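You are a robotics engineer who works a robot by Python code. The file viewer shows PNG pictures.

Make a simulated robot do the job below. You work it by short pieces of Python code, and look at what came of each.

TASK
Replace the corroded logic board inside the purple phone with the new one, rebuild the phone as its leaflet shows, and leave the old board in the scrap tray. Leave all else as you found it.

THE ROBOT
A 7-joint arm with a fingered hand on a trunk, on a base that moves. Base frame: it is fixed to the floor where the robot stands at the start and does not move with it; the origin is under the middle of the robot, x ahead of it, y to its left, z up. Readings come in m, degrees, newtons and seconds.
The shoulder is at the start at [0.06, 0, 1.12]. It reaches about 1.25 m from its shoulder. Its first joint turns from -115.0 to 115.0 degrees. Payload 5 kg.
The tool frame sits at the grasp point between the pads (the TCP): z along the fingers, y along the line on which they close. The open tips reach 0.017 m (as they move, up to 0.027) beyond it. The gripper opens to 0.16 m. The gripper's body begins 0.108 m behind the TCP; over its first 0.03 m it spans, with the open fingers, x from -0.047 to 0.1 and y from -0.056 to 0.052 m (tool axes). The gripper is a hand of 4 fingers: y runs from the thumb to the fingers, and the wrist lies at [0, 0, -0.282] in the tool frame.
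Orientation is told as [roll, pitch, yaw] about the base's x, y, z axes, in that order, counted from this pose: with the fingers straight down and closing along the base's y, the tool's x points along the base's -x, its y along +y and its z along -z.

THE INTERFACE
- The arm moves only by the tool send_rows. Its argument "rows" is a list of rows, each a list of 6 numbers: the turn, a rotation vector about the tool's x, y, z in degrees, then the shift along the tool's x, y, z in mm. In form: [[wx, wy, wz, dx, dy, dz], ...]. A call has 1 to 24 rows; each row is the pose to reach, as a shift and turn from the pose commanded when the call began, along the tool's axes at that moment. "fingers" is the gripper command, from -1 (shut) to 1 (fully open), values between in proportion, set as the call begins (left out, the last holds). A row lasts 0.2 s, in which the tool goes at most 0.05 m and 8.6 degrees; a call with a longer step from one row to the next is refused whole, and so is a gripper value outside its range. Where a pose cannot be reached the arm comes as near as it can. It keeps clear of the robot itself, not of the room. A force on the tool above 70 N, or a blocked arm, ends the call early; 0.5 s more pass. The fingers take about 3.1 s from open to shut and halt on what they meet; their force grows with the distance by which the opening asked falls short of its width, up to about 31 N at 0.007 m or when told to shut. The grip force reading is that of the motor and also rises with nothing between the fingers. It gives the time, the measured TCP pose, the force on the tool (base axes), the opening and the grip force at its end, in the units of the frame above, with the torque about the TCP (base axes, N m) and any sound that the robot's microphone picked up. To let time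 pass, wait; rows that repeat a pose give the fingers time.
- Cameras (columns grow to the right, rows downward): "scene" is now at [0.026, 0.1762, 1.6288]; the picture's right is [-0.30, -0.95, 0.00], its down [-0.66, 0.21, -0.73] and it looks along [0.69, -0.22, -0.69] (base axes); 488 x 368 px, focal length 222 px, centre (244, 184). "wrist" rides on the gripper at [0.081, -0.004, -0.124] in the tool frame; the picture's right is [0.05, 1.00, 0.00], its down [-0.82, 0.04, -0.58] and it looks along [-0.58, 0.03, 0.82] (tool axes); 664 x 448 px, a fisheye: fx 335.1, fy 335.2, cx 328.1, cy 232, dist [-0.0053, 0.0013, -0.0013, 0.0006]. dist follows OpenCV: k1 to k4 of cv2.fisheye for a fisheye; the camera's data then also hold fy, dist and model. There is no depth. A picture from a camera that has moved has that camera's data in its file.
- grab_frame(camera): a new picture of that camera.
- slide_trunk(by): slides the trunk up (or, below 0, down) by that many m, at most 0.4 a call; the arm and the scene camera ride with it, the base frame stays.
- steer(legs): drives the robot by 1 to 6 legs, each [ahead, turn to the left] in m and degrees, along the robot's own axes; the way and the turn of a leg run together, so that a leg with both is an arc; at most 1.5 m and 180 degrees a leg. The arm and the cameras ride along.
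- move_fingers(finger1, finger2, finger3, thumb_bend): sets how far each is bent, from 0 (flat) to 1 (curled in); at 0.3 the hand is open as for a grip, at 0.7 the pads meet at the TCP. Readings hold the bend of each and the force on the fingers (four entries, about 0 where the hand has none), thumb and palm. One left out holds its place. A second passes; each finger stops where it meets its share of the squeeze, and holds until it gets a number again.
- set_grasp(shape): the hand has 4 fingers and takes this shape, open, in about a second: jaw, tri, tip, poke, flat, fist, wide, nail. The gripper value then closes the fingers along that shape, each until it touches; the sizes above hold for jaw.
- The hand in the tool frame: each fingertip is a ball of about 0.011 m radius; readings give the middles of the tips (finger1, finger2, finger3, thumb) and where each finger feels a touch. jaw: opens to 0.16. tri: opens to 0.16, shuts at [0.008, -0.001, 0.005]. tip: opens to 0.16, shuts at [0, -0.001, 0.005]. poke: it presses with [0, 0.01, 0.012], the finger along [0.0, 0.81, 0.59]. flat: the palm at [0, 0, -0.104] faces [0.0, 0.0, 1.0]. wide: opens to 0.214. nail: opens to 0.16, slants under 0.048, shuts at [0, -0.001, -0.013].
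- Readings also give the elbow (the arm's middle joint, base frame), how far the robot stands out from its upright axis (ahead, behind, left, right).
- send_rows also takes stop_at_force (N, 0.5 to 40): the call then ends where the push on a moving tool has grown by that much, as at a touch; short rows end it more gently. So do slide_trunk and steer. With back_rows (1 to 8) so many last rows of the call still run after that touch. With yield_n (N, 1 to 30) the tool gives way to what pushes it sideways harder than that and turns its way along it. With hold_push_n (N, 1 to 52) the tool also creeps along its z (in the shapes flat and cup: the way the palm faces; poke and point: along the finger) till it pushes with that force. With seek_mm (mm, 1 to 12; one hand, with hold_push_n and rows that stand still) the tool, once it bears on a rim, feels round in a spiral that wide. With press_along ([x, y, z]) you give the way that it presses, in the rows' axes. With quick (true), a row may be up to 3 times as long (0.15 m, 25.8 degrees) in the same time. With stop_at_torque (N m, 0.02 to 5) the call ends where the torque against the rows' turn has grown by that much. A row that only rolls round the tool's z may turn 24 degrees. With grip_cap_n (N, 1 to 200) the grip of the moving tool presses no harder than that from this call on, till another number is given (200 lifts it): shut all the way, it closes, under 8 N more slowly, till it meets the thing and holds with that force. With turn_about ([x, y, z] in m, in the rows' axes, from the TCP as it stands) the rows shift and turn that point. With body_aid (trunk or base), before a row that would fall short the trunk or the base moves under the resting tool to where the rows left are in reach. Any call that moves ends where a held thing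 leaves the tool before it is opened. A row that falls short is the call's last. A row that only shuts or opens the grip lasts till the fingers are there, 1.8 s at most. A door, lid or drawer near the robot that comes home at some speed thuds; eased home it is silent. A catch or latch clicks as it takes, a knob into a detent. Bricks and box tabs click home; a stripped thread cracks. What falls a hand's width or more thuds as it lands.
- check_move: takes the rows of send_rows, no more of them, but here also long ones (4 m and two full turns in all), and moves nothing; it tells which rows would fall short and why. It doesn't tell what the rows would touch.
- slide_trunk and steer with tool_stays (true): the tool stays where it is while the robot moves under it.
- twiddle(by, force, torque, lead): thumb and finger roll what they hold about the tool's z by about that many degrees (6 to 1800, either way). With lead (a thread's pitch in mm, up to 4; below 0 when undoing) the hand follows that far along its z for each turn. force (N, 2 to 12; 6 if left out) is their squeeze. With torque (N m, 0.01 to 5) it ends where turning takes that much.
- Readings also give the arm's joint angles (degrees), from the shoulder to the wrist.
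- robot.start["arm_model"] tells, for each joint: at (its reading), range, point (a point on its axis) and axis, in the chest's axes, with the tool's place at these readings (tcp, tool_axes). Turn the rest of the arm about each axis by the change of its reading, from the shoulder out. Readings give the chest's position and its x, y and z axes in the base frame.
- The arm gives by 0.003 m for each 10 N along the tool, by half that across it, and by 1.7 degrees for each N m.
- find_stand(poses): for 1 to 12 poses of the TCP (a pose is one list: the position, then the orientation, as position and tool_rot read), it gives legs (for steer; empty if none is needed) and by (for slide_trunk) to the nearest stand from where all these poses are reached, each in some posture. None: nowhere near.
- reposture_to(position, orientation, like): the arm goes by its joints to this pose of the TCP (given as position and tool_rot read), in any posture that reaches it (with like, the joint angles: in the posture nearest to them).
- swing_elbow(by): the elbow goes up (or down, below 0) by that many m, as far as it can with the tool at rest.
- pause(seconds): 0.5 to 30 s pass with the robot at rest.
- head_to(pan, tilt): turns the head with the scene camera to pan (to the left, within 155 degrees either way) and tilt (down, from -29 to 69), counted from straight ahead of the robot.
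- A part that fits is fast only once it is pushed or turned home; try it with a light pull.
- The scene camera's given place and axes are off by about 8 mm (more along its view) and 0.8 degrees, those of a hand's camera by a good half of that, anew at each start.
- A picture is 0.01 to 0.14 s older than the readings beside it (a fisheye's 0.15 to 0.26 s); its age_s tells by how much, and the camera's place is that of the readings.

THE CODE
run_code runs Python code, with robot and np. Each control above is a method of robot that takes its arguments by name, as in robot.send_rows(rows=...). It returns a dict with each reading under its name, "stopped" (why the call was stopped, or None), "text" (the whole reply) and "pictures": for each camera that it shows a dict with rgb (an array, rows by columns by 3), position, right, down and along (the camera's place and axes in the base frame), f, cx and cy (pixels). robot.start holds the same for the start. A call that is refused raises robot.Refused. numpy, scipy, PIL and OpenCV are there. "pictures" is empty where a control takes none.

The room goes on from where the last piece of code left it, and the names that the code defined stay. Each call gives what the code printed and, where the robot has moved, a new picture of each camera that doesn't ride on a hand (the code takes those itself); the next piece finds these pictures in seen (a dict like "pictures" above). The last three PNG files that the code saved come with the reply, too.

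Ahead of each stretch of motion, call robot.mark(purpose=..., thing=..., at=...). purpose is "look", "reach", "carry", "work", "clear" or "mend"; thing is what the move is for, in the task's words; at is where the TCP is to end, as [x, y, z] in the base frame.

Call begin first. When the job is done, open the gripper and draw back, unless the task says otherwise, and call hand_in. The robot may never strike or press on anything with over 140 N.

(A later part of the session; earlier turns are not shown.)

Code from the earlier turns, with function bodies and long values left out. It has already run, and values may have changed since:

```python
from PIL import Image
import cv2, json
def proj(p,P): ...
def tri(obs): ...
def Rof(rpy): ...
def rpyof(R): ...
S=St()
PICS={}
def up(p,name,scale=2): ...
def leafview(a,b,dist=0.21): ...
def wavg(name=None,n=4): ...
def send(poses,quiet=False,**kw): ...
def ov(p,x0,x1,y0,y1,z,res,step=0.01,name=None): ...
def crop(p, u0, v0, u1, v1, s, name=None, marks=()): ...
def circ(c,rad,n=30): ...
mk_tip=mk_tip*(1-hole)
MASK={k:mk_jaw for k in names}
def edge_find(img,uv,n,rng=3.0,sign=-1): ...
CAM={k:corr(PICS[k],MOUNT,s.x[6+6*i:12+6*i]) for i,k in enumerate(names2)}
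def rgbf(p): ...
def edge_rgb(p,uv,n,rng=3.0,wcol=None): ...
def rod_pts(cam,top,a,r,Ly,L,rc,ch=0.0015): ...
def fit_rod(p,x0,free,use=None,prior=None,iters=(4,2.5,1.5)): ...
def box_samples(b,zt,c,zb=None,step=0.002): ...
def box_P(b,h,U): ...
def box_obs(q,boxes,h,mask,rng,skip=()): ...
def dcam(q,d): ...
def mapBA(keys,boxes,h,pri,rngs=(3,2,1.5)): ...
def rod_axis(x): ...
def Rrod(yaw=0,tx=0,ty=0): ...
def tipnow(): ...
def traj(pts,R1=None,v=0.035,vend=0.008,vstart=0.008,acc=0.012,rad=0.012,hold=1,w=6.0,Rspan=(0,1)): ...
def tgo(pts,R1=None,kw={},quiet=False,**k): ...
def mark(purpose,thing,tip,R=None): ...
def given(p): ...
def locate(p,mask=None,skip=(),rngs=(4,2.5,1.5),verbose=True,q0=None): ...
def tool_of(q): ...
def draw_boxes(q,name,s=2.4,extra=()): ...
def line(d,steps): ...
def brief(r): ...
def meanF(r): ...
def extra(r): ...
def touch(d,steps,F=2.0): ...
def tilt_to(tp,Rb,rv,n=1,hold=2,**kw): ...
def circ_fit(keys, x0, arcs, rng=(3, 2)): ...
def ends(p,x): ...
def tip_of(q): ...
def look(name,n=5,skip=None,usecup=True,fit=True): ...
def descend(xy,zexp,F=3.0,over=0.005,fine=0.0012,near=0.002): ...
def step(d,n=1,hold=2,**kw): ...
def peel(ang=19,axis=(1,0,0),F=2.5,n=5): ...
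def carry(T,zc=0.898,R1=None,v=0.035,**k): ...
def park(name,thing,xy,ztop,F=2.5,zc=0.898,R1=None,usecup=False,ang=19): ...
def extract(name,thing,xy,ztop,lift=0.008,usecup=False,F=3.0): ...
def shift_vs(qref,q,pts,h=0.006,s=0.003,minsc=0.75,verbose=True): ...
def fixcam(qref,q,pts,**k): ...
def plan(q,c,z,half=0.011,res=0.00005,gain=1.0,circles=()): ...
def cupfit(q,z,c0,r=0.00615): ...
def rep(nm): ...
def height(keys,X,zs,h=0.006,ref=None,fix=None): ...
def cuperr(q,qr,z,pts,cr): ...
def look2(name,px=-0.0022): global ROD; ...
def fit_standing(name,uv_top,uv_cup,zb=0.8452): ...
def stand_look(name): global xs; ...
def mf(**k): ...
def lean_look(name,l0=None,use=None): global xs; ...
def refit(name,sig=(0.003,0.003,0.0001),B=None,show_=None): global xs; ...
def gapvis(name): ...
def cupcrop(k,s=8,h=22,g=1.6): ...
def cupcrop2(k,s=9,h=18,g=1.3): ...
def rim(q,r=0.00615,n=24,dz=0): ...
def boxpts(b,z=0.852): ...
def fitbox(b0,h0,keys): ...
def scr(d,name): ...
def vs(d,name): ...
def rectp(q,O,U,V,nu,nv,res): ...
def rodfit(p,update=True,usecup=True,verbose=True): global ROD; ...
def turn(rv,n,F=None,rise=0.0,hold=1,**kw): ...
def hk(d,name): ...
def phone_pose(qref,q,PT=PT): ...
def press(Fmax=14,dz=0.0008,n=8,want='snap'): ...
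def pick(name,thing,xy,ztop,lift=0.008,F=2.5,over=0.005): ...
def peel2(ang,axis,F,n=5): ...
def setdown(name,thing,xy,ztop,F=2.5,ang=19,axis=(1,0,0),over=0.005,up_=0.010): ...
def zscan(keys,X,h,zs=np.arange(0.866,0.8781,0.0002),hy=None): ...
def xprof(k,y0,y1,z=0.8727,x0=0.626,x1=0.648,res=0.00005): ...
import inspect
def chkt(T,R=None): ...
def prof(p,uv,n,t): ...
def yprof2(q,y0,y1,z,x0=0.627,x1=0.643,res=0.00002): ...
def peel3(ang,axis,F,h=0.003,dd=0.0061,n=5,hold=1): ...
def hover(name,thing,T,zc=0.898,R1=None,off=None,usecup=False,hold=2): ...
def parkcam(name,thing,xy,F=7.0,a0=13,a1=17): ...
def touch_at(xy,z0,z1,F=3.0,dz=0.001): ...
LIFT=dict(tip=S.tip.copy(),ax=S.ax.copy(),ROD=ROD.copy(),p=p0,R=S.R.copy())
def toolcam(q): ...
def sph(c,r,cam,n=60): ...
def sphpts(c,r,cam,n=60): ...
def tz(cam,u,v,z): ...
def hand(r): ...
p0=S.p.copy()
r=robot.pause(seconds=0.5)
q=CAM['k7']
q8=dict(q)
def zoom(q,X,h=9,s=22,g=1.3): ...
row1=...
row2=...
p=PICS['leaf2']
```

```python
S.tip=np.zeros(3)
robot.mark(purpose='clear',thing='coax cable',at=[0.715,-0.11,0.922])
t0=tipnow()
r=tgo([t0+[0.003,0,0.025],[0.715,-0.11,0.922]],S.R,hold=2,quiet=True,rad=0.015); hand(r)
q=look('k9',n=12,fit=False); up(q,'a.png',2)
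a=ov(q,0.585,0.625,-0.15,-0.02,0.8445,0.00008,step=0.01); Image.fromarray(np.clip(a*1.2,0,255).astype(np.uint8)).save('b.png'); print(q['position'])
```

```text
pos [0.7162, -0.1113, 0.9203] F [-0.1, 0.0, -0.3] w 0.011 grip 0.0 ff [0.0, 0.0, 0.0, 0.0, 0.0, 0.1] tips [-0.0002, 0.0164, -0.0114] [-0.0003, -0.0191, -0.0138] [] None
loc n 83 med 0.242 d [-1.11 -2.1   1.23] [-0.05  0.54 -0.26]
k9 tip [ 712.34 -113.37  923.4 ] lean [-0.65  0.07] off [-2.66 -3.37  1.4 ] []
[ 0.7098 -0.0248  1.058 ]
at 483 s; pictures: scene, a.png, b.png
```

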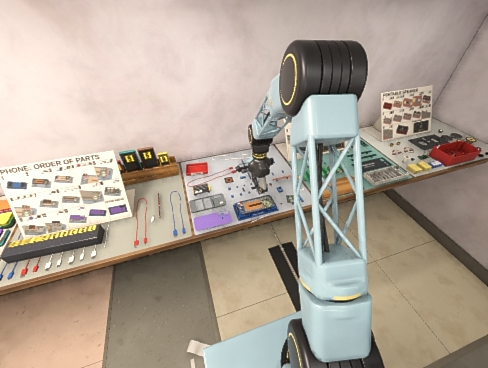

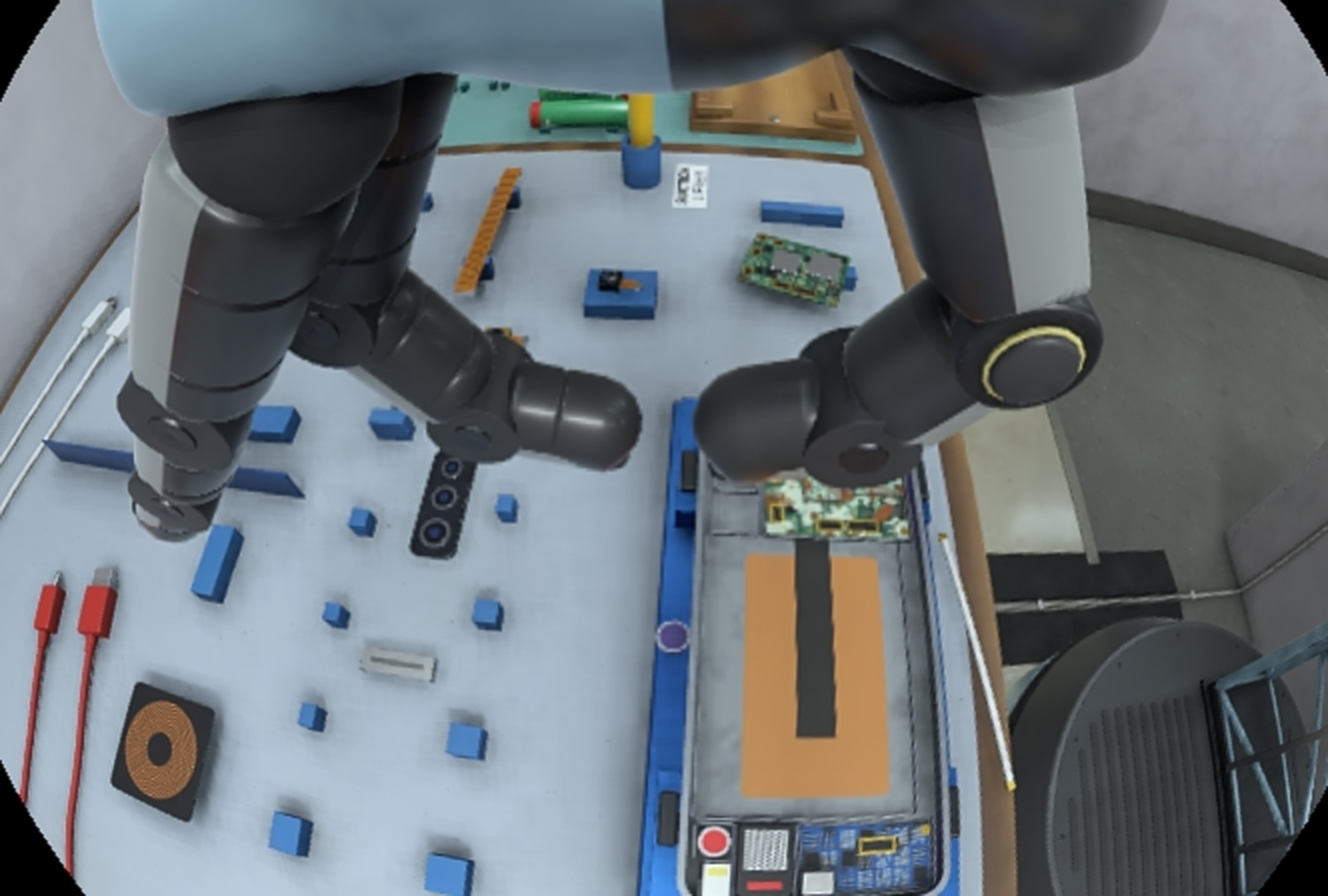

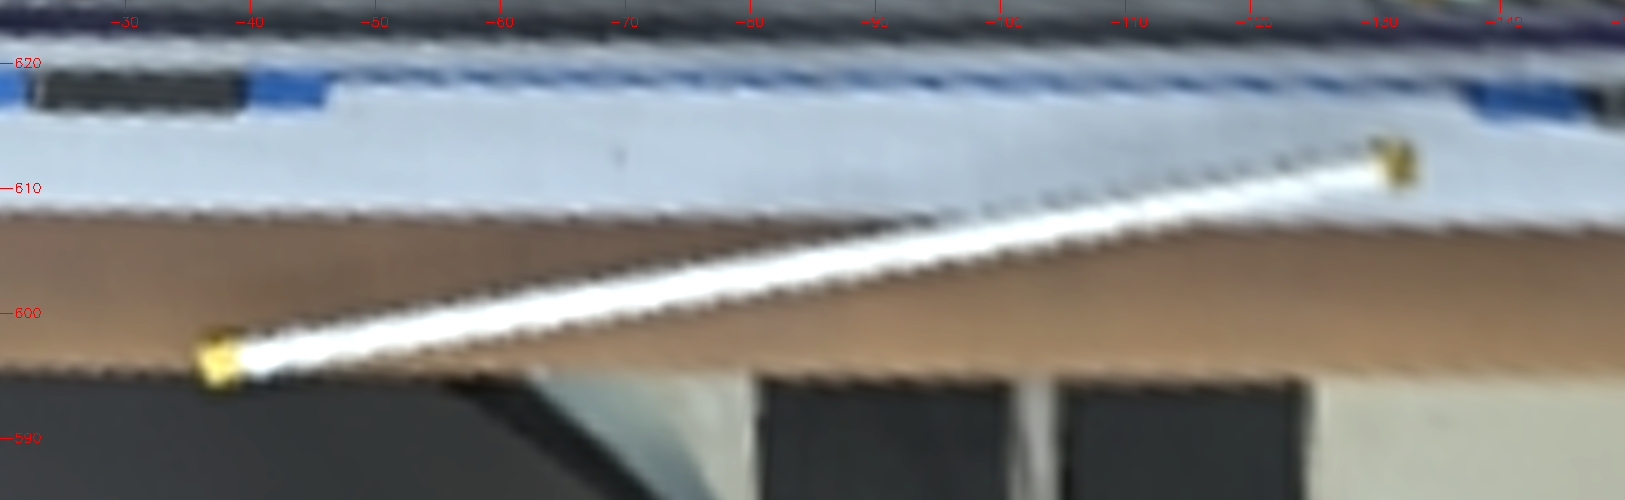

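```python
q=CAM['k9']
row=np.hstack([zoom(q,[0.5963,-0.038,0.8445],h=10,s=30,g=1.0),zoom(q,[0.612,-0.131,0.8445],h=10,s=30,g=1.2)])
Image.fromarray(row).save('a.png')
for X in ([0.5963,-0.038,0.8445],[0.612,-0.131,0.8445]):
    uv=proj(q,np.array(X)); u=int(round(663-uv[0])); v=int(round(447-uv[1])); im=q['rgb'][::-1,::-1][v-7:v+7,u-6:u+7].astype(int)
    print('G');print(im[...,1]); print('R-B');print(im[...,0]-im[...,2])
```

```text
G
[[ 80  82 105 167 219 231 166  74  39  43  45  45  45]
 [ 81  82  91 153 219 236 212  88  35  42  45  45  46]
 [ 82  83  81 101 215 237 237 148  51  41  45  46  46]
 [ 82  84  83 105 188 237 240 168  55  38  45  45  46]
 [ 82  85  86 106 171 240 242 154  53  38  45  46  46]
 [ 83  86  85  81 157 220 221 167  84  44  44  46  46]
 [ 84  86  87  72 138 194 199 194  99  45  43  46  47]
 [ 85  87  88  72 126 194 196 202 149  57  43  47  47]
 [ 86  87  88  77  89 177 202 205 155  59  44  47  47]
 [ 86  89  91  82  94 154 192 150  82  44  45  47  48]
 [ 88  90  92  90  95 126 128  88  51  44  47  48  48]
 [ 89  91  93  96  98 102 104  95  52  45  48  48  48]
 [ 90  93  95  95  99 100 108 103  49  44  48  48  49]
 [ 90  92  95  97  99 103 111  97  53  45  48  49  49]]
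R-B
[[ 30  24  11  -3 -12 -11  -8  -4  -4  -3  -3  -4  -4]
 [ 32  28  16   2 -10 -13 -11  -8  -5  -4  -3  -4  -4]
 [ 33  31  21   7  -7 -13 -14 -10  -6  -5  -4  -3  -3]
 [ 34  33  25  11  -3 -10 -11  -6  -4  -4  -4  -3  -4]
 [ 34  34  28  17   6   1   5   9   7   1  -3  -3  -5]
 [ 34  35  32  27  25  28  36  39  28  10  -1  -4  -4]
 [ 35  36  36  39  48  62  74  71  49  20   2  -4  -4]
 [ 35  36  40  48  66  86  98  90  60  25   4  -4  -4]
 [ 35  36  40  50  69  91 100  87  57  23   3  -3  -4]
 [ 34  36  39  47  61  78  83  68  40  14   0  -4  -4]
 [ 35  36  38  43  53  61  62  47  23   6  -2  -4  -4]
 [ 35  36  38  41  46  49  47  34  15   2  -3  -4  -5]
 [ 35  37  38  40  43  45  42  30  14   1  -3  -5  -4]
 [ 35  37  39  40  43  44  42  30  14   1  -3  -4  -5]]
G
[[163 162 160 160 164 167 166 169 171 173 148  79  72]
 [163 160 157 159 164 167 165 167 170 172 151  95  75]
 [161 159 156 158 163 166 166 167 170 173 160 121  80]
 [159 158 156 159 160 163 167 168 171 174 163 132  79]
 [158 158 155 153 140 135 142 142 162 171 165 137  78]
 [156 157 153 142 109  95 102 108 149 166 167 141  78]
 [150 154 150 143 126 113 107 111 140 159 167 144  81]
 [144 152 149 147 118 121 149 167 172 168 167 147  95]
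 [137 151 150 151 113 129 175 203 197 175 168 150 108]
 [131 148 150 153 140 140 166 207 211 180 168 153 119]
 [128 148 148 150 145 133 154 202 213 189 172 157 127]
 [124 147 147 148 146 135 149 187 214 194 173 159 130]
 [121 147 147 147 146 142 147 171 212 198 175 161 133]
 [125 147 145 144 145 144 142 161 208 204 179 166 134]]
R-B
[[-32 -29 -28 -28 -29 -29 -29 -30 -29 -23  -9  10  25]
 [-30 -28 -28 -28 -29 -28 -29 -29 -29 -24 -11   7  22]
 [-30 -28 -27 -27 -27 -27 -26 -27 -28 -25 -16   2  19]
 [-31 -28 -27 -24 -21 -17 -15 -17 -23 -25 -18  -2  16]
 [-32 -28 -25 -18  -6   6  10   3 -11 -21 -19  -4  15]
 [-32 -28 -23 -10  12  31  37  25   2 -16 -19  -6  13]
 [-33 -27 -22  -6  19  42  46  33   8 -13 -19  -8  10]
 [-33 -27 -22  -9  13  32  35  24   3 -15 -20 -10   7]
 [-33 -28 -24 -16  -1  11  14   7  -6 -18 -21 -13   4]
 [-35 -29 -26 -21 -14  -7  -3  -6 -13 -20 -22 -15   1]
 [-37 -31 -27 -24 -21 -18 -14 -13 -15 -20 -22 -16  -1]
 [-41 -32 -27 -25 -24 -21 -18 -15 -16 -19 -21 -16  -2]
 [-44 -33 -28 -26 -25 -23 -19 -16 -15 -18 -21 -17  -3]
 [-45 -35 -27 -26 -25 -24 -20 -17 -15 -17 -20 -17  -5]]
at 483 s; pictures: a.png
```

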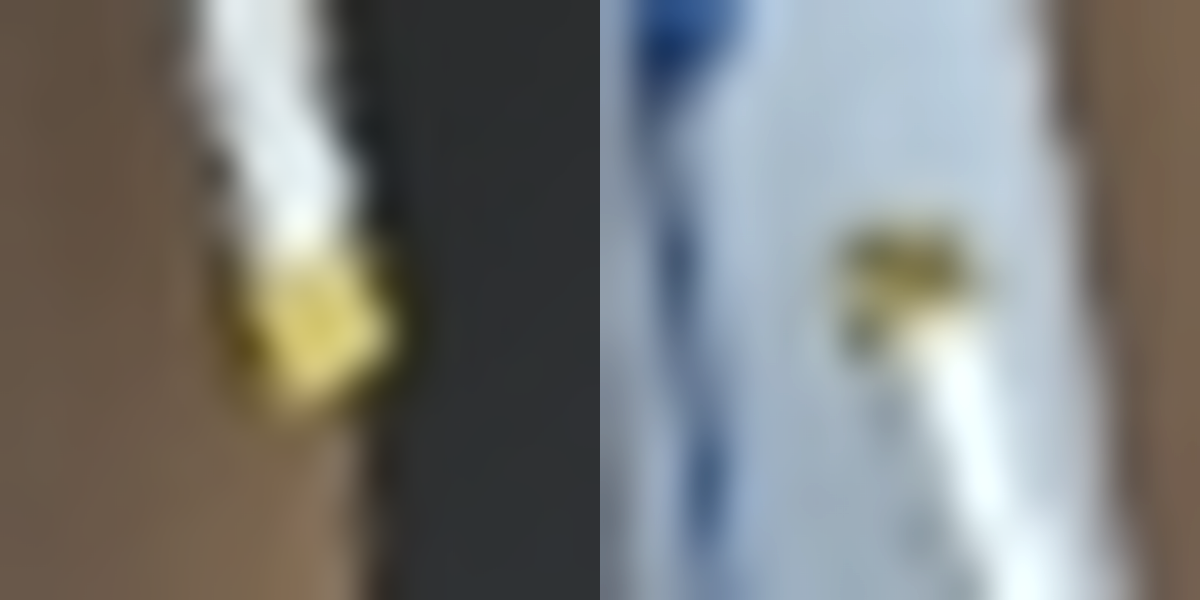

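```python
robot.mark(purpose='reach',thing='suction lifter',at=[0.7425,-0.3475,0.882])
r=robot.set_grasp(shape='tip')
R1=Rof([5.5,-5.3,0]); S.off=np.array([-0.0005,0.0005,0.002]); S.tip=np.array([0.0016,0.0005,0.0])
r=tgo([[0.725,-0.22,0.945],[0.741,-0.345,0.940],np.array([0.7407,-0.3475,0.922])-S.off],R1,kw=dict(fingers=-0.6,grip_cap_n=200),hold=3,quiet=True,w=8.0,rad=0.03,Rspan=(0.0,0.85)); hand(r)
q=look('r1',fit=False); up(q,'a.png',2)
```

```text
pos [0.7413, -0.3494, 0.9191] F [-0.4, -0.3, 0.2] w 0.0322 grip 0.0 ff [0.0, 0.0, 0.0, 0.0, 0.1, 0.0] tips [-0.0005, 0.0261, 0.0053] [0.0007, -0.0288, 0.0034] [] None
loc n 151 med 0.141 d [ 0.57 -0.04  1.41] [-0.18 -0.13  0.1 ]
r1 tip [ 739.93 -349.08  920.97] lean [4.98 5.3 ] off [-1.27 -1.08  0.97] []
at 488 s; pictures: scene, a.png
```

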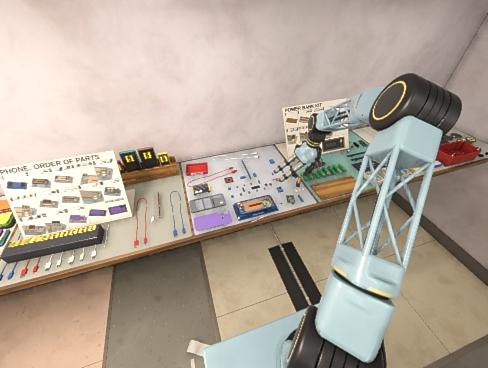

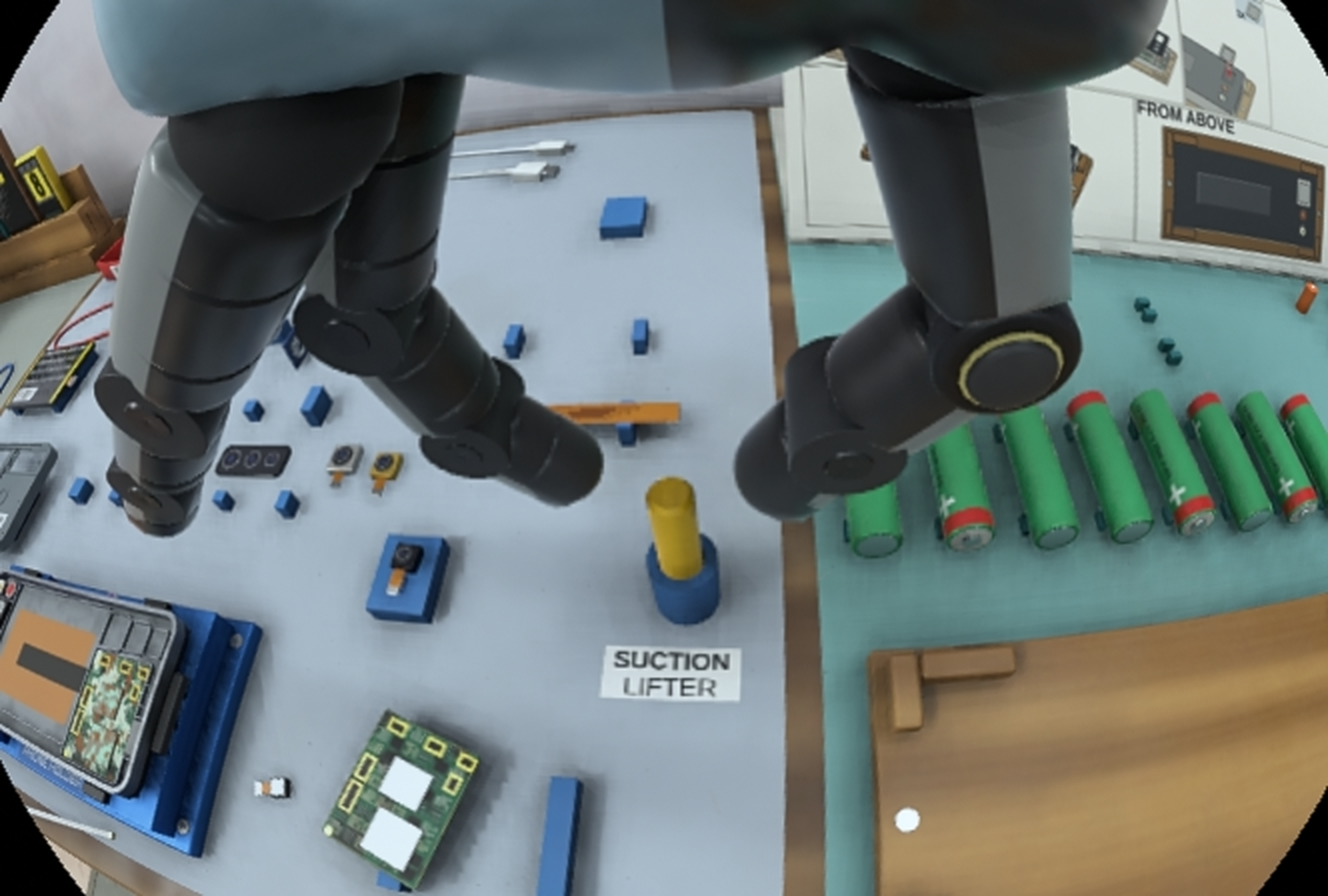

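```python
def uv2(u,v): return 663-(u/2-0.25),447-(v/2-0.25)
X,e=tri([(CAM['r1'],*uv2(670,494)),(CAM['n11'],*uv2(1140,296))]); print(X,e)
a=crop(CAM['r1'],310,225,370,320,8,marks=[circ(X,0.0055,16),circ([0.7407,-0.3475,0.869],0.0069,16)]); b=crop(CAM['n11'],500,130,595,250,6,marks=[circ(X,0.0055,16),circ([0.7407,-0.3475,0.869],0.0069,16)])
Image.fromarray(a).save('a.png'); Image.fromarray(b).save('b.png')
for k in ['l2','l4','l5','l6']:
    if k in CAM: print(k,tool_of(CAM[k])[0])
```

```text
[ 0.7405 -0.3472  0.9036] [0.0002526990873035065, 0.00025310722385360305]
l2 [ 0.7464 -0.346   0.8843]
l4 [ 0.7439 -0.3474  0.8825]
l5 [ 0.744  -0.3465  0.882 ]
l6 [ 0.7438 -0.3473  0.923 ]
at 488 s; pictures: a.png, b.png
```

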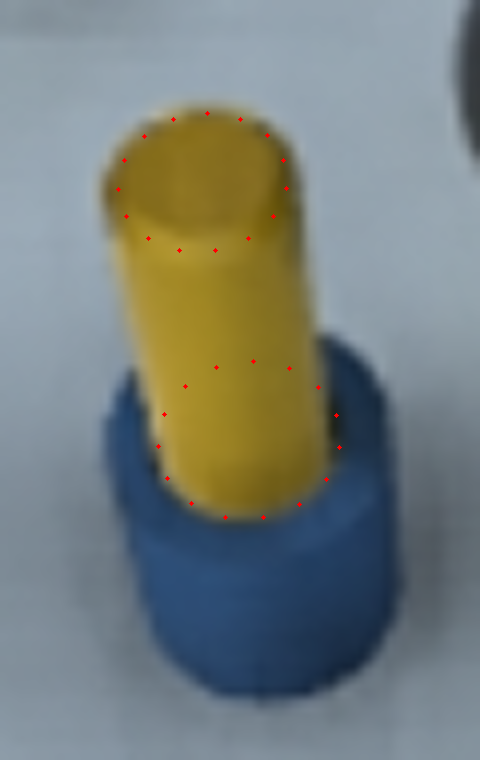

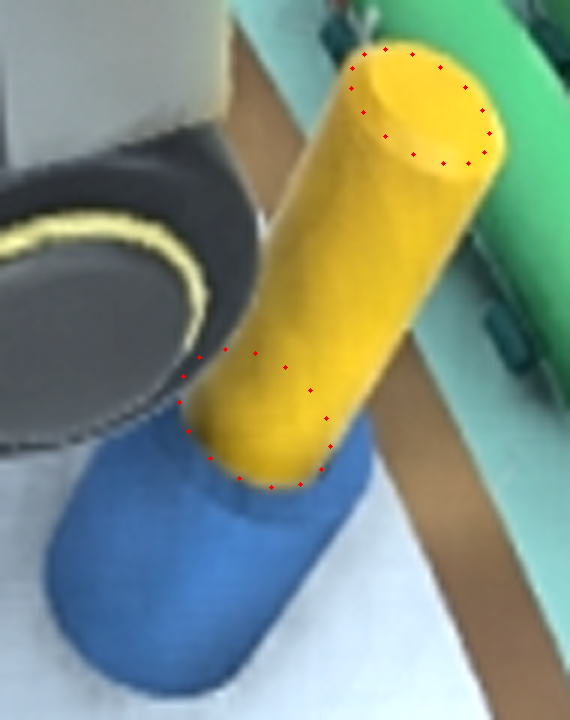

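```python
S.tip=np.array([0.0011,0.0013,0.005]); S.off=tip_of(CAM['r1'])[0]-tipnow(); print(S.off)
S.off=np.array([-0.0006,-0.0003,0.0018])
G=np.array([0.7406,-0.3473,0.8792])
r=tgo([G-S.off+[0,0,0.012],G-S.off],S.R,kw=dict(fingers=-0.72),hold=3,quiet=True,v=0.015); hand(r)
q=look('r2',fit=False); print(tool_of(q)[0]); crop(q,280,150,400,300,7,name='a.png',marks=[[q['tipw'],G]]);
```

```text
[-0.0013 -0.0011  0.001 ]
pos [0.7409, -0.3518, 0.8808] F [0.4, -0.7, -0.2] w 0.0225 grip 0.0 ff [0.1, 0.0, 0.0, 0.0, 0.0, 0.0] tips [-0.0002, 0.0215, 0.0071] [0.0002, -0.0245, 0.0041] [] None
loc n 187 med 0.12 d [-1.02  0.77  0.73] [-0.17 -0.22 -0.03]
r2 tip [ 739.92 -348.74  877.76] lean [5.04 5.33] off [-1.28 -1.74  0.36] []
[ 0.7406 -0.3505  0.8827]
at 489 s; pictures: scene, a.png
```

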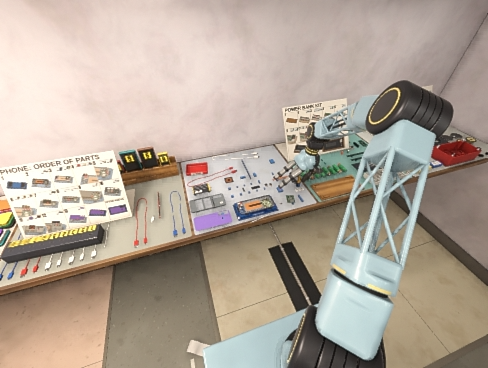

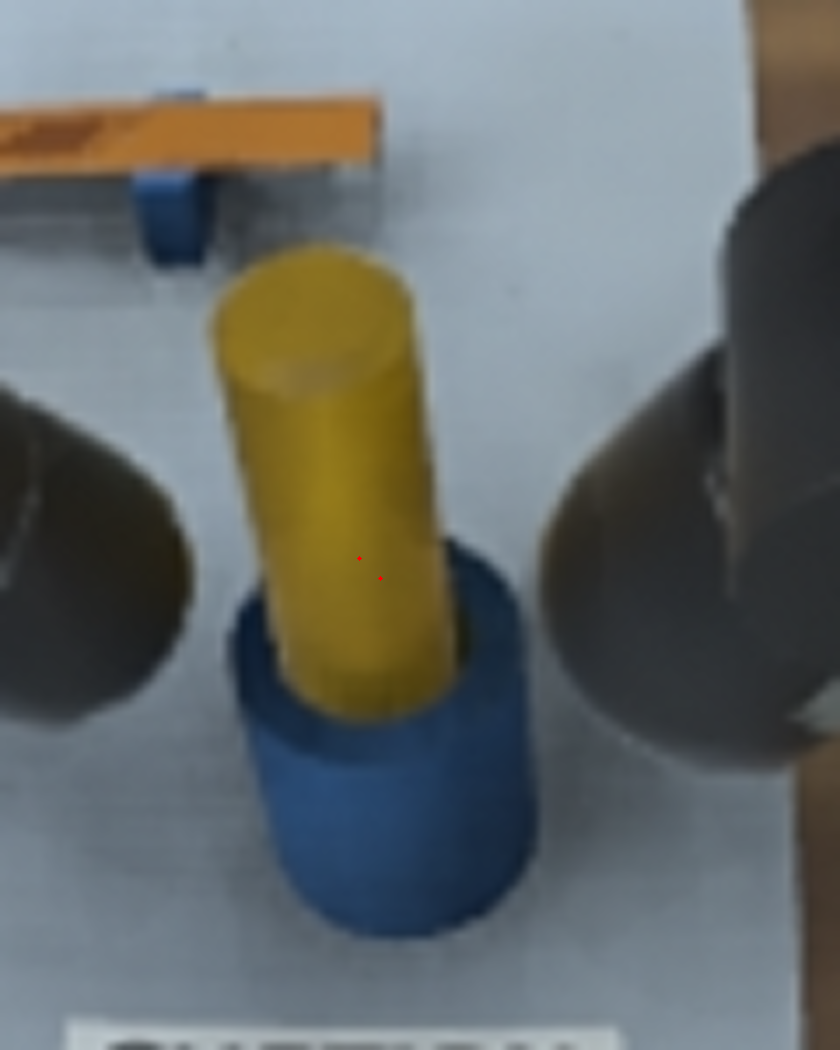

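```python
p0=S.p+[0.0006,0.0009,0.0012]
r=send([(p0,S.R)]*6,fingers=-1,quiet=True); hand(r)
q=look('r3',fit=False); print(tool_of(q)[0]); crop(q,280,150,400,300,7,name='a.png',marks=[[q['tipw'],G]]);
```

```text
pos [0.7407, -0.3496, 0.8826] F [0.6, -0.3, -1.5] w 0.0096 grip 31.3 ff [0.0, 27.2, 0.1, 0.1, 27.5, 0.1] tips [0.0001, 0.0134, 0.0048] [0.0, -0.015, 0.0038] ['touch: [-, [0.0004, 0.0067, 0.0055], -, [0.0001, -0.0059, 0.0044]]'] None
loc n 222 med 0.13 d [-0.39 -0.56  0.46] [-0.21 -0.21  0.15]
r3 tip [ 740.48 -347.51  878.89] lean [5.05 5.3 ] off [-1.32 -1.41  0.29] ['touch: [-, [0.0004, 0.0067, 0.0055], -, [0.0001, -0.0059, 0.0044]]']
[ 0.7411 -0.3493  0.8838]
at 491 s; pictures: scene, a.png
```

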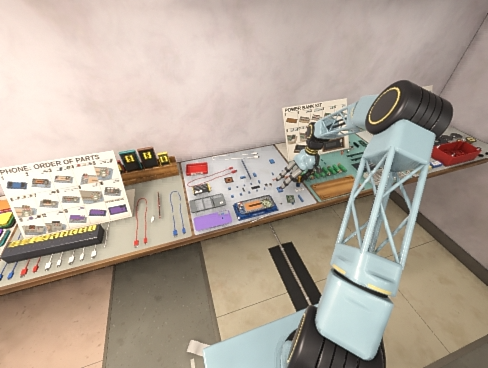

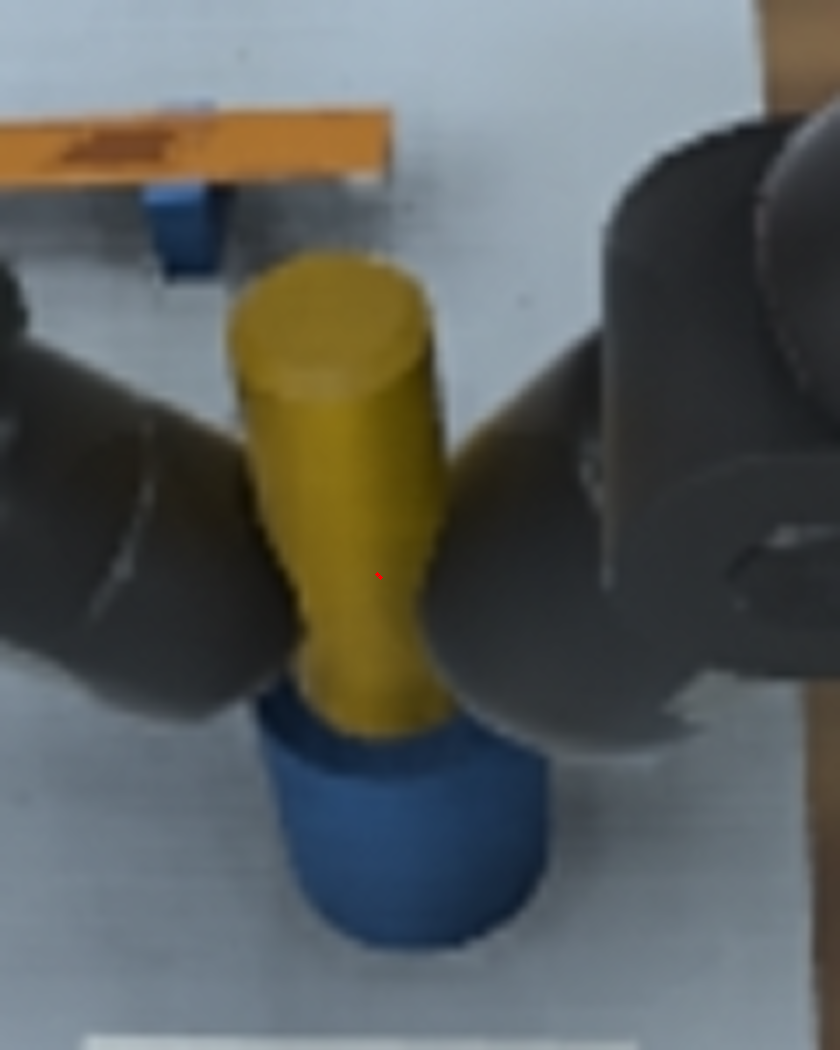

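```python
S.ax=LIFT['ax'].copy(); S.tip=np.array([0.0011,0.0015,0.005])+S.ax/S.ax[2]*0.0348
ROD=LIFT['ROD'].copy(); ROD[:3]+=S.ax/S.ax[2]*0.006; DEPTH=(0.0016,0.0398)
t0=tipnow(); print(t0)
T=np.array([0.6575,-0.1385,0.882]); S.off=np.array([-0.001,-0.0025,0.002])
mark('reach','old logic board',T-[0,0,0.011],Rrod())
r=send(line([0,0,0.031],[1,2,3,3,3]),quiet=True); hand(r)
r=tgo([[t0[0],t0[1],0.890],[0.665,-0.16,0.892],T-S.off],Rrod(),quiet=True,hold=3,rad=0.015); hand(r)
p=wavg('ob_h',6); MASK['ob_h']=mk_tip
for dz in (0.0385,0.0398,0.041):
    DEPTH=(0.0016,dz); rodfit(p,update=False,usecup=False)
up(p,'a.png',2)
```

```text
[ 0.7386 -0.3467  0.8431]
pos [0.7424, -0.3478, 0.9126] F [0.0, -0.2, -0.8] w 0.0097 grip 31.4 ff [0.0, 27.7, 0.1, 0.0, 27.7, 0.0] tips [0.0001, 0.0134, 0.0048] [0.0, -0.015, 0.0038] ['touch: [-, [-0.0006, 0.0064, 0.0052], -, [0.0008, -0.0054, 0.0041]]'] None
pos [0.6574, -0.1397, 0.9184] F [0.5, 0.2, -0.4] w 0.0097 grip 31.1 ff [0.0, 27.8, 0.0, 0.0, 27.7, 0.1] tips [0.0001, 0.0134, 0.0048] [0.0, -0.015, 0.0038] ['touch: [-, [0.0005, 0.0074, 0.0046], -, [-0.0003, -0.0055, 0.0039]]'] None
rod tip [ 4.67 -1.37 38.52] pitch 4.97 roll -5.84 med 0.18 pinch x 1.76
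rod tip [ 4.28 -1.34 39.78] pitch 5.75 roll -5.96 med 0.13 pinch x 0.79
rod tip [ 3.92 -1.31 40.96] pitch 6.49 roll -6.04 med 0.16 pinch x -0.16
at 495 s; pictures: scene, a.png
```

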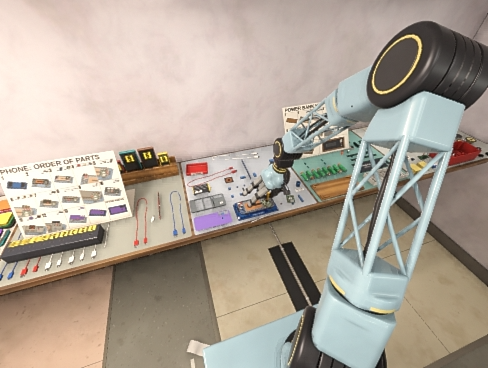

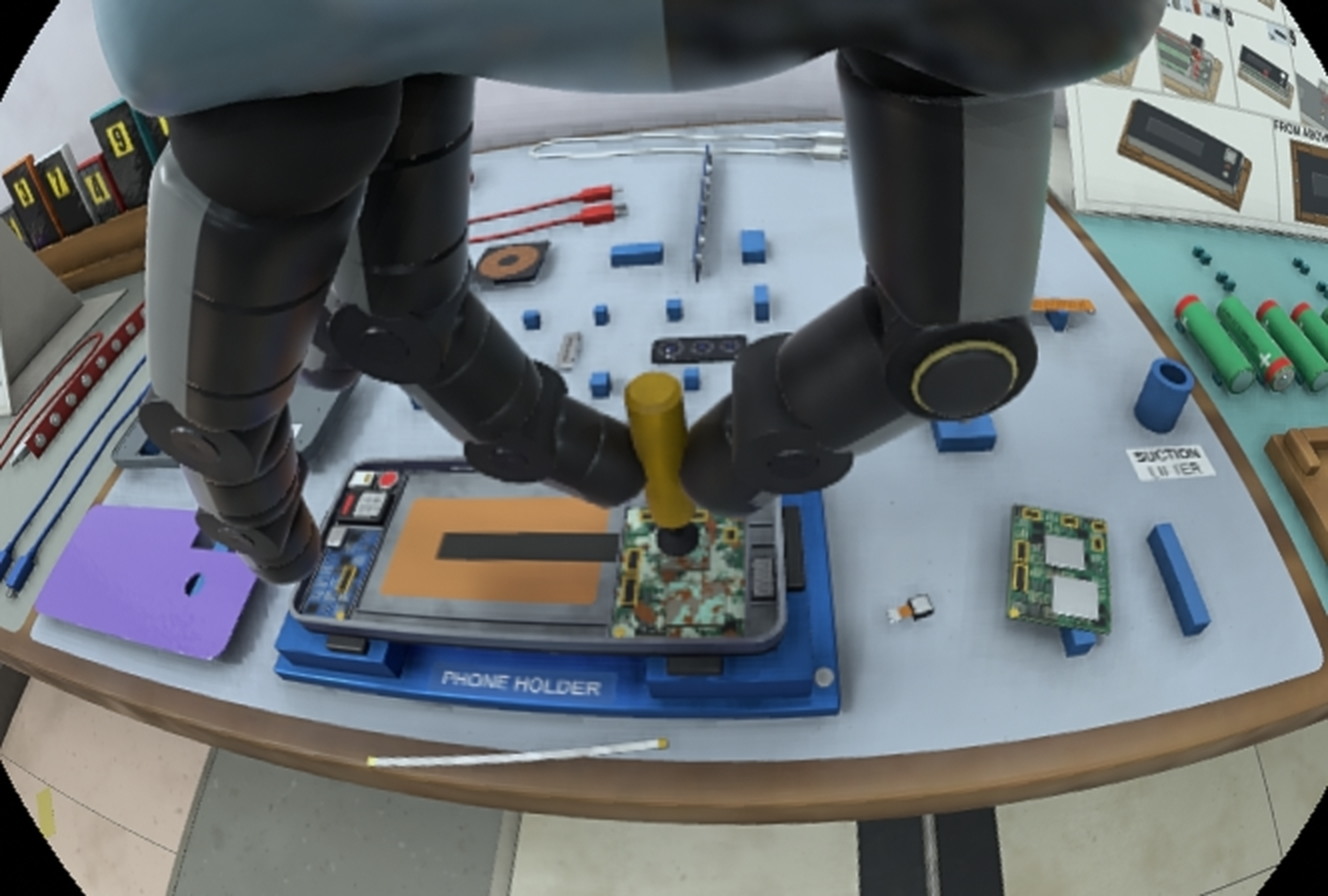

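```python
DEPTH=(0.0016,0.0393)
q=look('ob_h',n=8,usecup=False)
ov(q,0.625,0.705,-0.172,-0.110,0.8708,0.00007,step=0.005,name='b.png')
r=pick('ob','old logic board',(0.6622,-0.1388),0.8703,lift=0.010,F=2.5); hand(r)
```

```text
rod tip [ 4.44 -1.41 39.31] pitch 5.48 roll -5.96 med 0.10 pinch x 1.16
loc n 157 med 0.167 d [ 1.28 -2.43  1.21] [0.11 0.03 0.14]
ob_h tip [ 660.09 -138.    881.81] lean [5.   1.12] off [-1.36 -3.15  0.62] ['touch: [-, [0.0005, 0.0074, 0.0046], -, [-0.0003, -0.0055, 0.0039]]']
descend: stopped in row 6:  of 9 tip [ 663.6 -135.6  869.1] F [0.7, 0.6, 0.7] 31.0 []
rod tip [ 4.35 -1.14 39.3 ] pitch 5.47 roll -5.86 med 0.10 pinch x 1.07
loc n 167 med 0.172 d [ 0.42 -2.92  1.23] [ 0.1  -0.23  0.28]
ob_c tip [ 663.36 -138.16  871.14] lean [5.06 1.26] off [-0.29 -2.79  1.94] ['touch: [-, [0.0001, 0.0064, 0.0051], -, [-0.0001, -0.0062, 0.004]]']
lift F [ 0.2 -0.4 -0.4] []
rod tip [ 4.38 -1.28 39.3 ] pitch 5.46 roll -6.01 med 0.08 pinch x 1.11
loc n 156 med 0.182 d [ 1.18 -1.43  0.45] [ 0.06 -0.23  0.27]
ob_o tip [ 663.47 -138.05  881.25] lean [5.14 1.06] off [-0.14 -2.53  2.07] ['touch: [-, [-0.0002, 0.0074, 0.0048], -, [0.0002, -0.0058, 0.0041]]']
pos [0.6614, -0.1398, 0.9206] F [0.7, 0.0, 0.4] w 0.0099 grip 31.3 ff [0.1, 28.7, 0.1, 0.0, 28.6, 0.0] tips [0.0001, 0.0134, 0.0048] [0.0, -0.015, 0.0038] ['touch: [-, [-0.0002, 0.0074, 0.0048], -, [0.0002, -0.0058, 0.0041]]'] None
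at 499 s; pictures: scene, b.png, a.png
```

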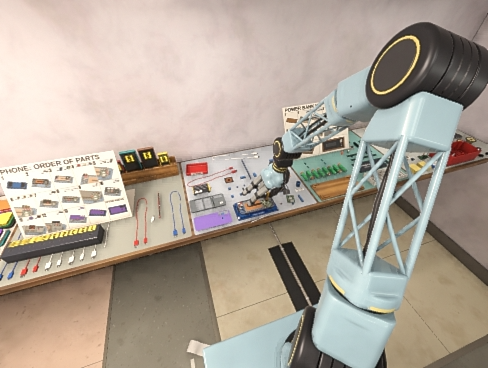

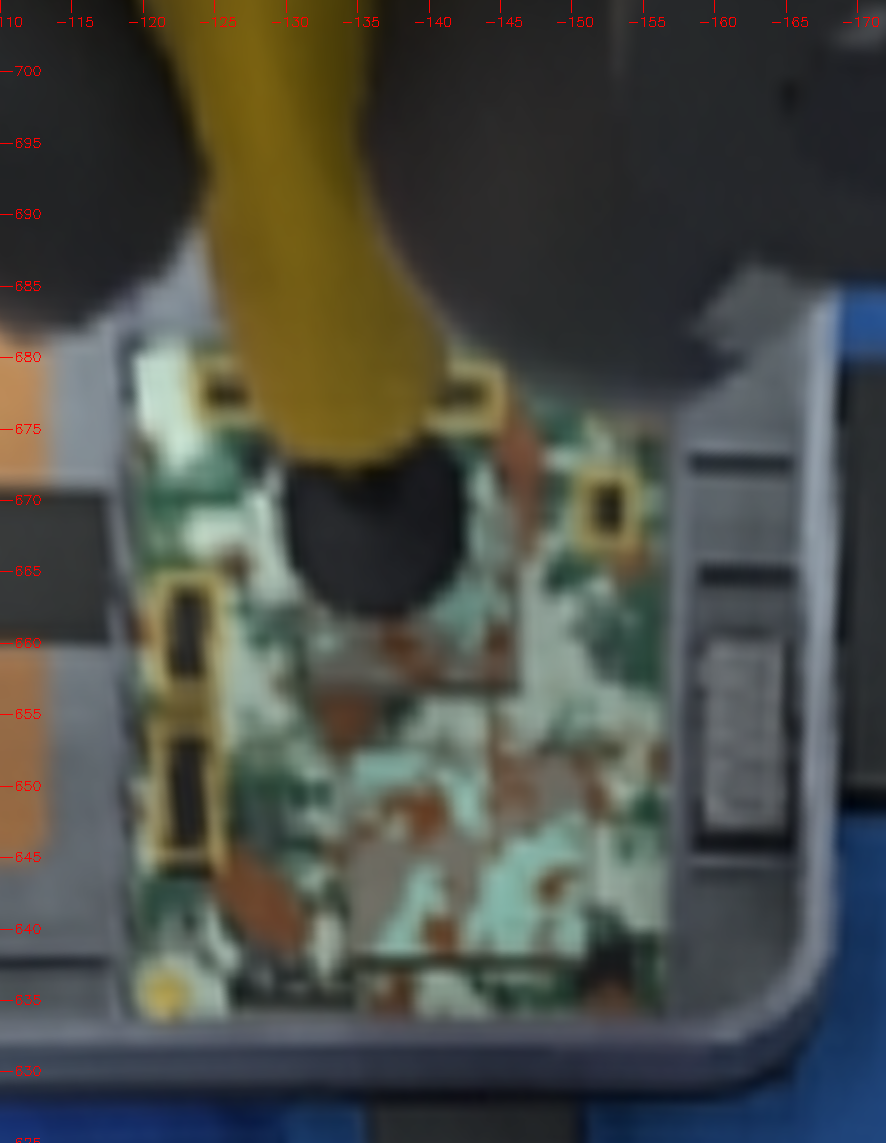

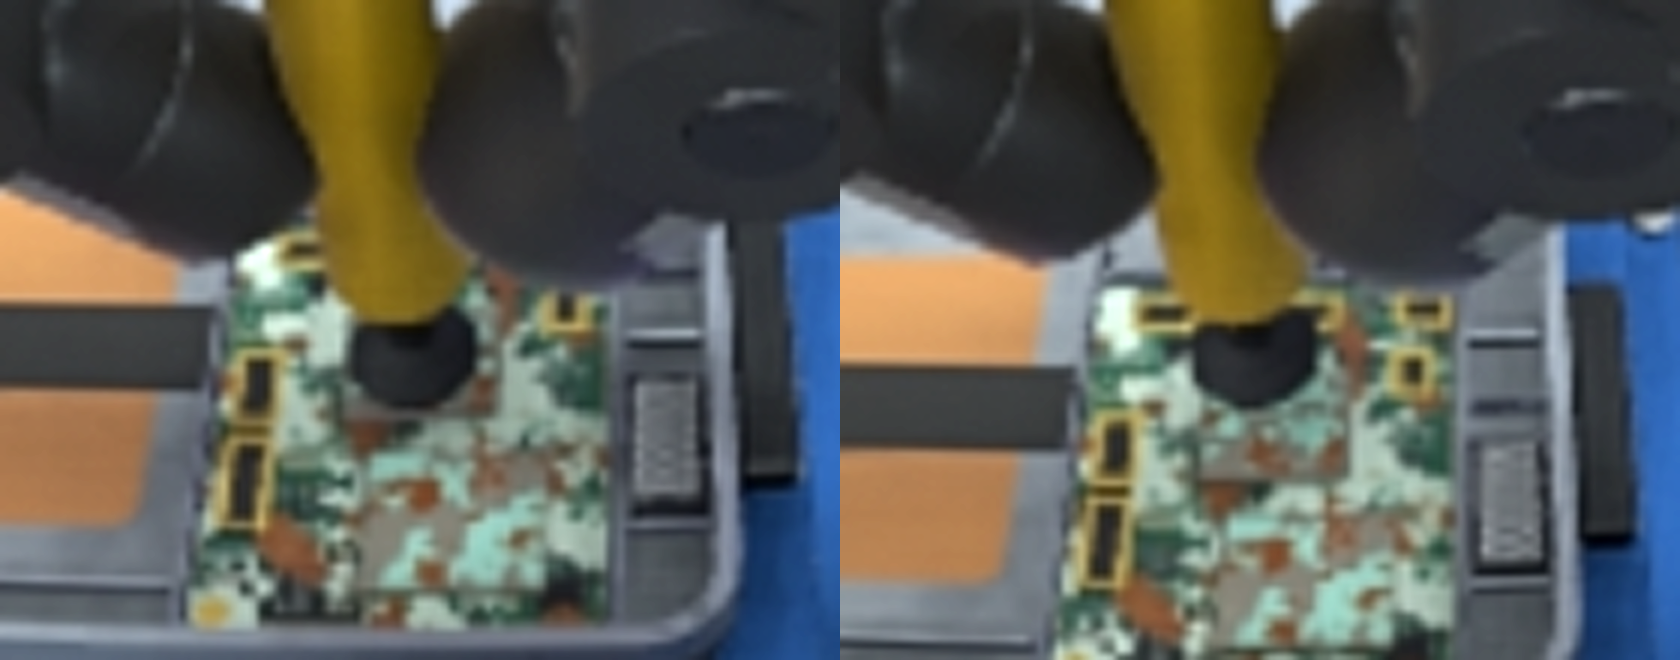

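```python
import inspect
q=look('ob_2',usecup=False)
Image.fromarray(np.clip(q['rgb']*1.2,0,255).astype(np.uint8)).resize((1328,896),Image.LANCZOS).save('a.png')
print(rpyof(S.R),rpyof(Rrod()))
```

```text
rod tip [ 4.39 -1.26 39.3 ] pitch 5.44 roll -5.97 med 0.10 pinch x 1.13
loc n 158 med 0.204 d [ 1.38 -1.83  0.76] [ 0.16 -0.16  0.27]
ob_2 tip [ 663.48 -138.15  881.46] lean [5.09 1.19] off [-0.12 -2.65  2.28] ['touch: [-, [-0.0002, 0.0074, 0.0048], -, [0.0002, -0.0058, 0.0041]]']
[  6.8219 -10.411   -0.6222] [ 5.9515 -5.3956 -0.2807]
at 499 s; pictures: a.png
```

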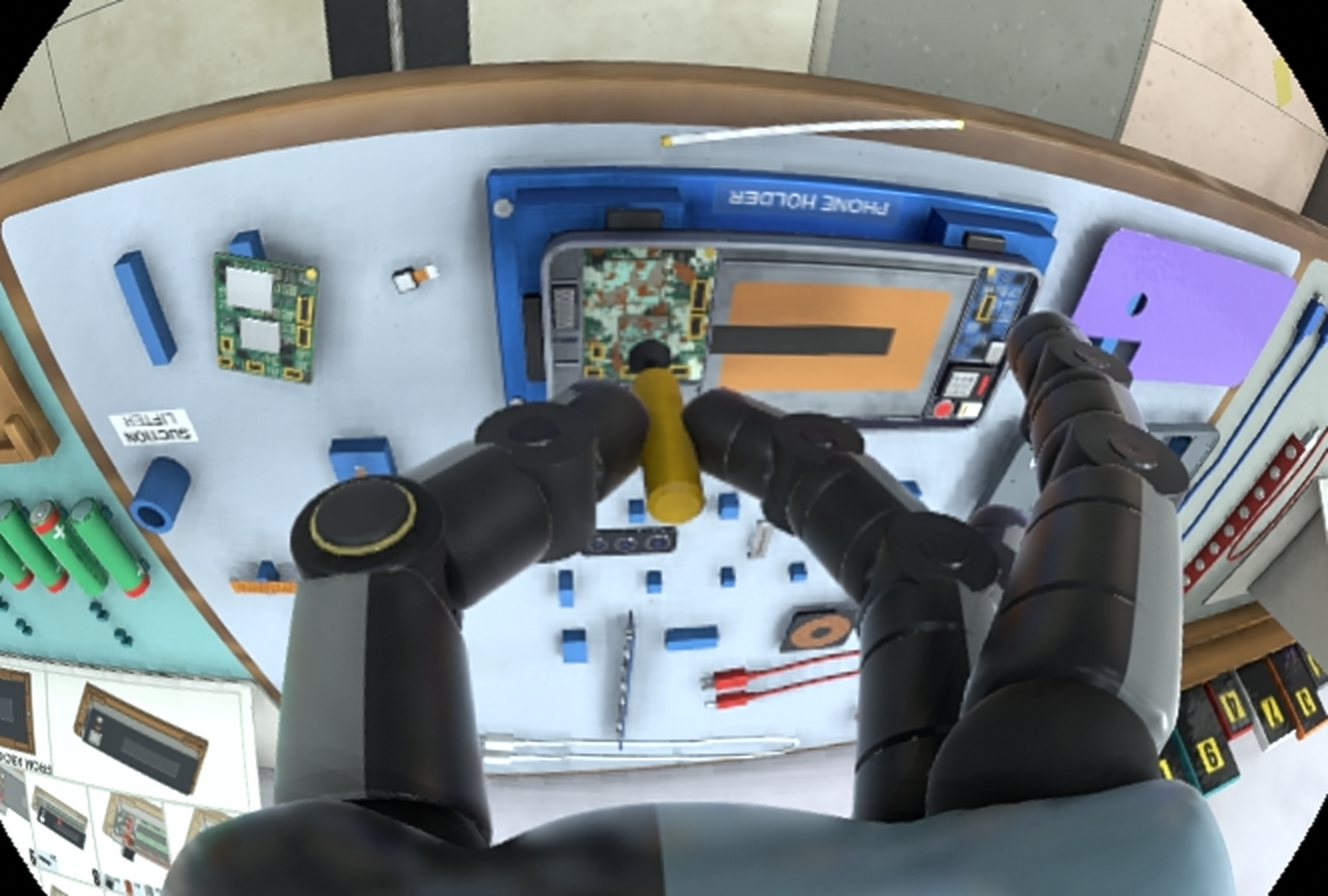

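```python
R1=Rrod()
T=np.array([0.6627-0.0005,-0.1385-0.00045,0.8755])
mark('mend','old logic board',T,R1)
r=tgo([T-S.off],R1,quiet=True,hold=2,w=3.0)
q=look('ob_3',usecup=False)
a=crop(q,270,210,410,320,6,'a.png')
Image.fromarray(np.hstack([plan(q,(0.657,-0.138),0.871,half=0.03,res=0.0001,gain=1.2,circles=[(q['tipw'][:2]+[0.0005,0.00045],0.006)])])).save('b.png')
```

```text
rod tip [ 4.39 -1.15 39.3 ] pitch 5.39 roll -5.93 med 0.09 pinch x 1.16
loc n 162 med 0.158 d [-0.14 -1.5  -0.25] [ 0.06 -0.28  0.37]
ob_3 tip [ 661.68 -138.93  875.01] lean [0.07 0.05] off [-0.65 -2.74  1.79] ['touch: [-, [0.0012, 0.0067, 0.0055], -, [-0.001, -0.0062, 0.0037]]']
at 500 s; pictures: scene, a.png, b.png
```

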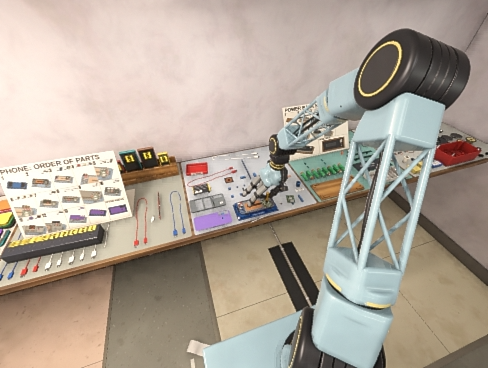

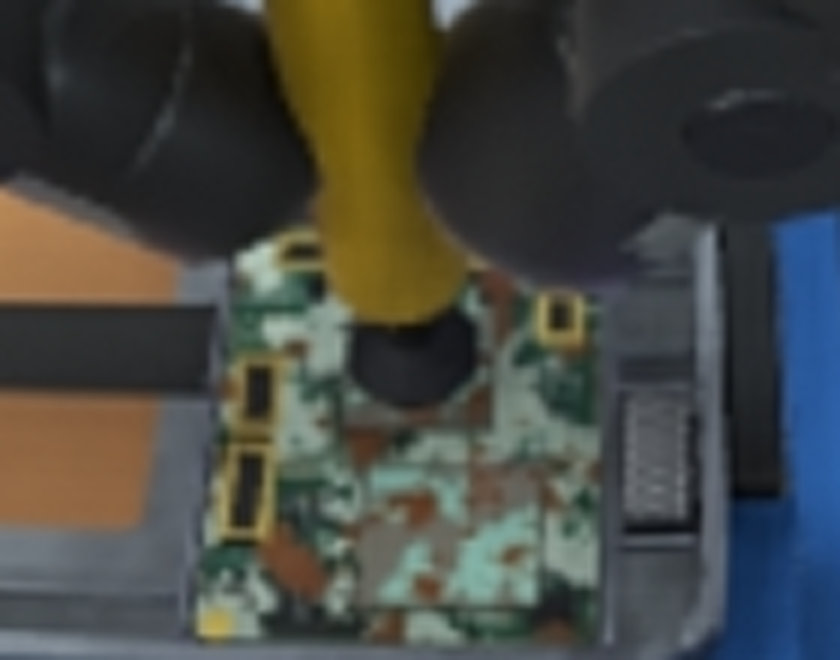

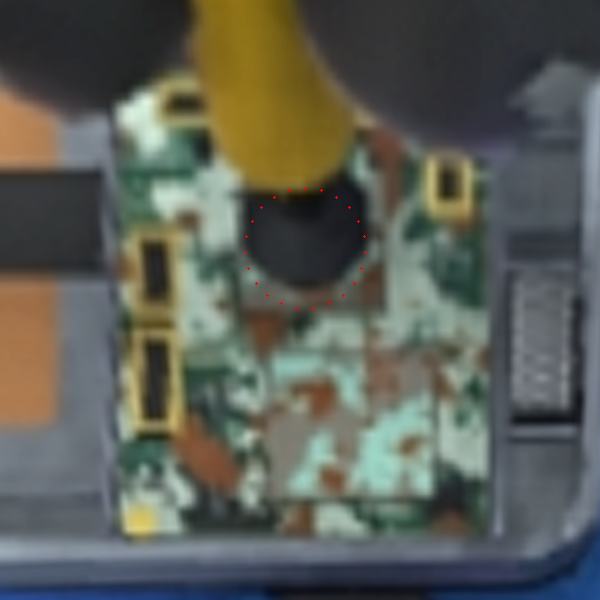

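```python
r=pick('ob2','old logic board',(0.6622,-0.1395),0.8711,lift=0.008,F=3.0)
```

```text
descend: stopped in row 6:  of 7 tip [ 662.8 -136.8  868.6] F [1.0, 0.2, 1.8] 31.2 []
rod tip [ 4.   -1.23 39.3 ] pitch 4.89 roll -5.89 med 0.10 pinch x 1.07
loc n 178 med 0.194 d [ 0.11 -1.99  1.57] [ 0.04 -0.1   0.3 ]
ob2_c tip [ 662.19 -139.59  870.62] lean [0.38 0.21] off [-1.05 -2.75  2.03] ['touch: [-, [0.0002, 0.0075, 0.0051], -, [-0.0002, -0.0063, 0.0041]]']
lift F [ 0.   0.  -0.5] ['heard: pop']
rod tip [ 4.36 -1.15 39.31] pitch 5.33 roll -5.82 med 0.11 pinch x 1.16
loc n 165 med 0.174 d [-0.91 -3.51  1.02] [ 0.35 -0.24  0.36]
ob2_o tip [ 662.3  -140.15  877.83] lean [0.1  0.39] off [-0.57 -3.39  1.28] ['touch: [-, [-0.0004, 0.0067, 0.0048], -, [-0.0001, -0.0059, 0.0038]]']
at 503 s; pictures: scene, a.png
```

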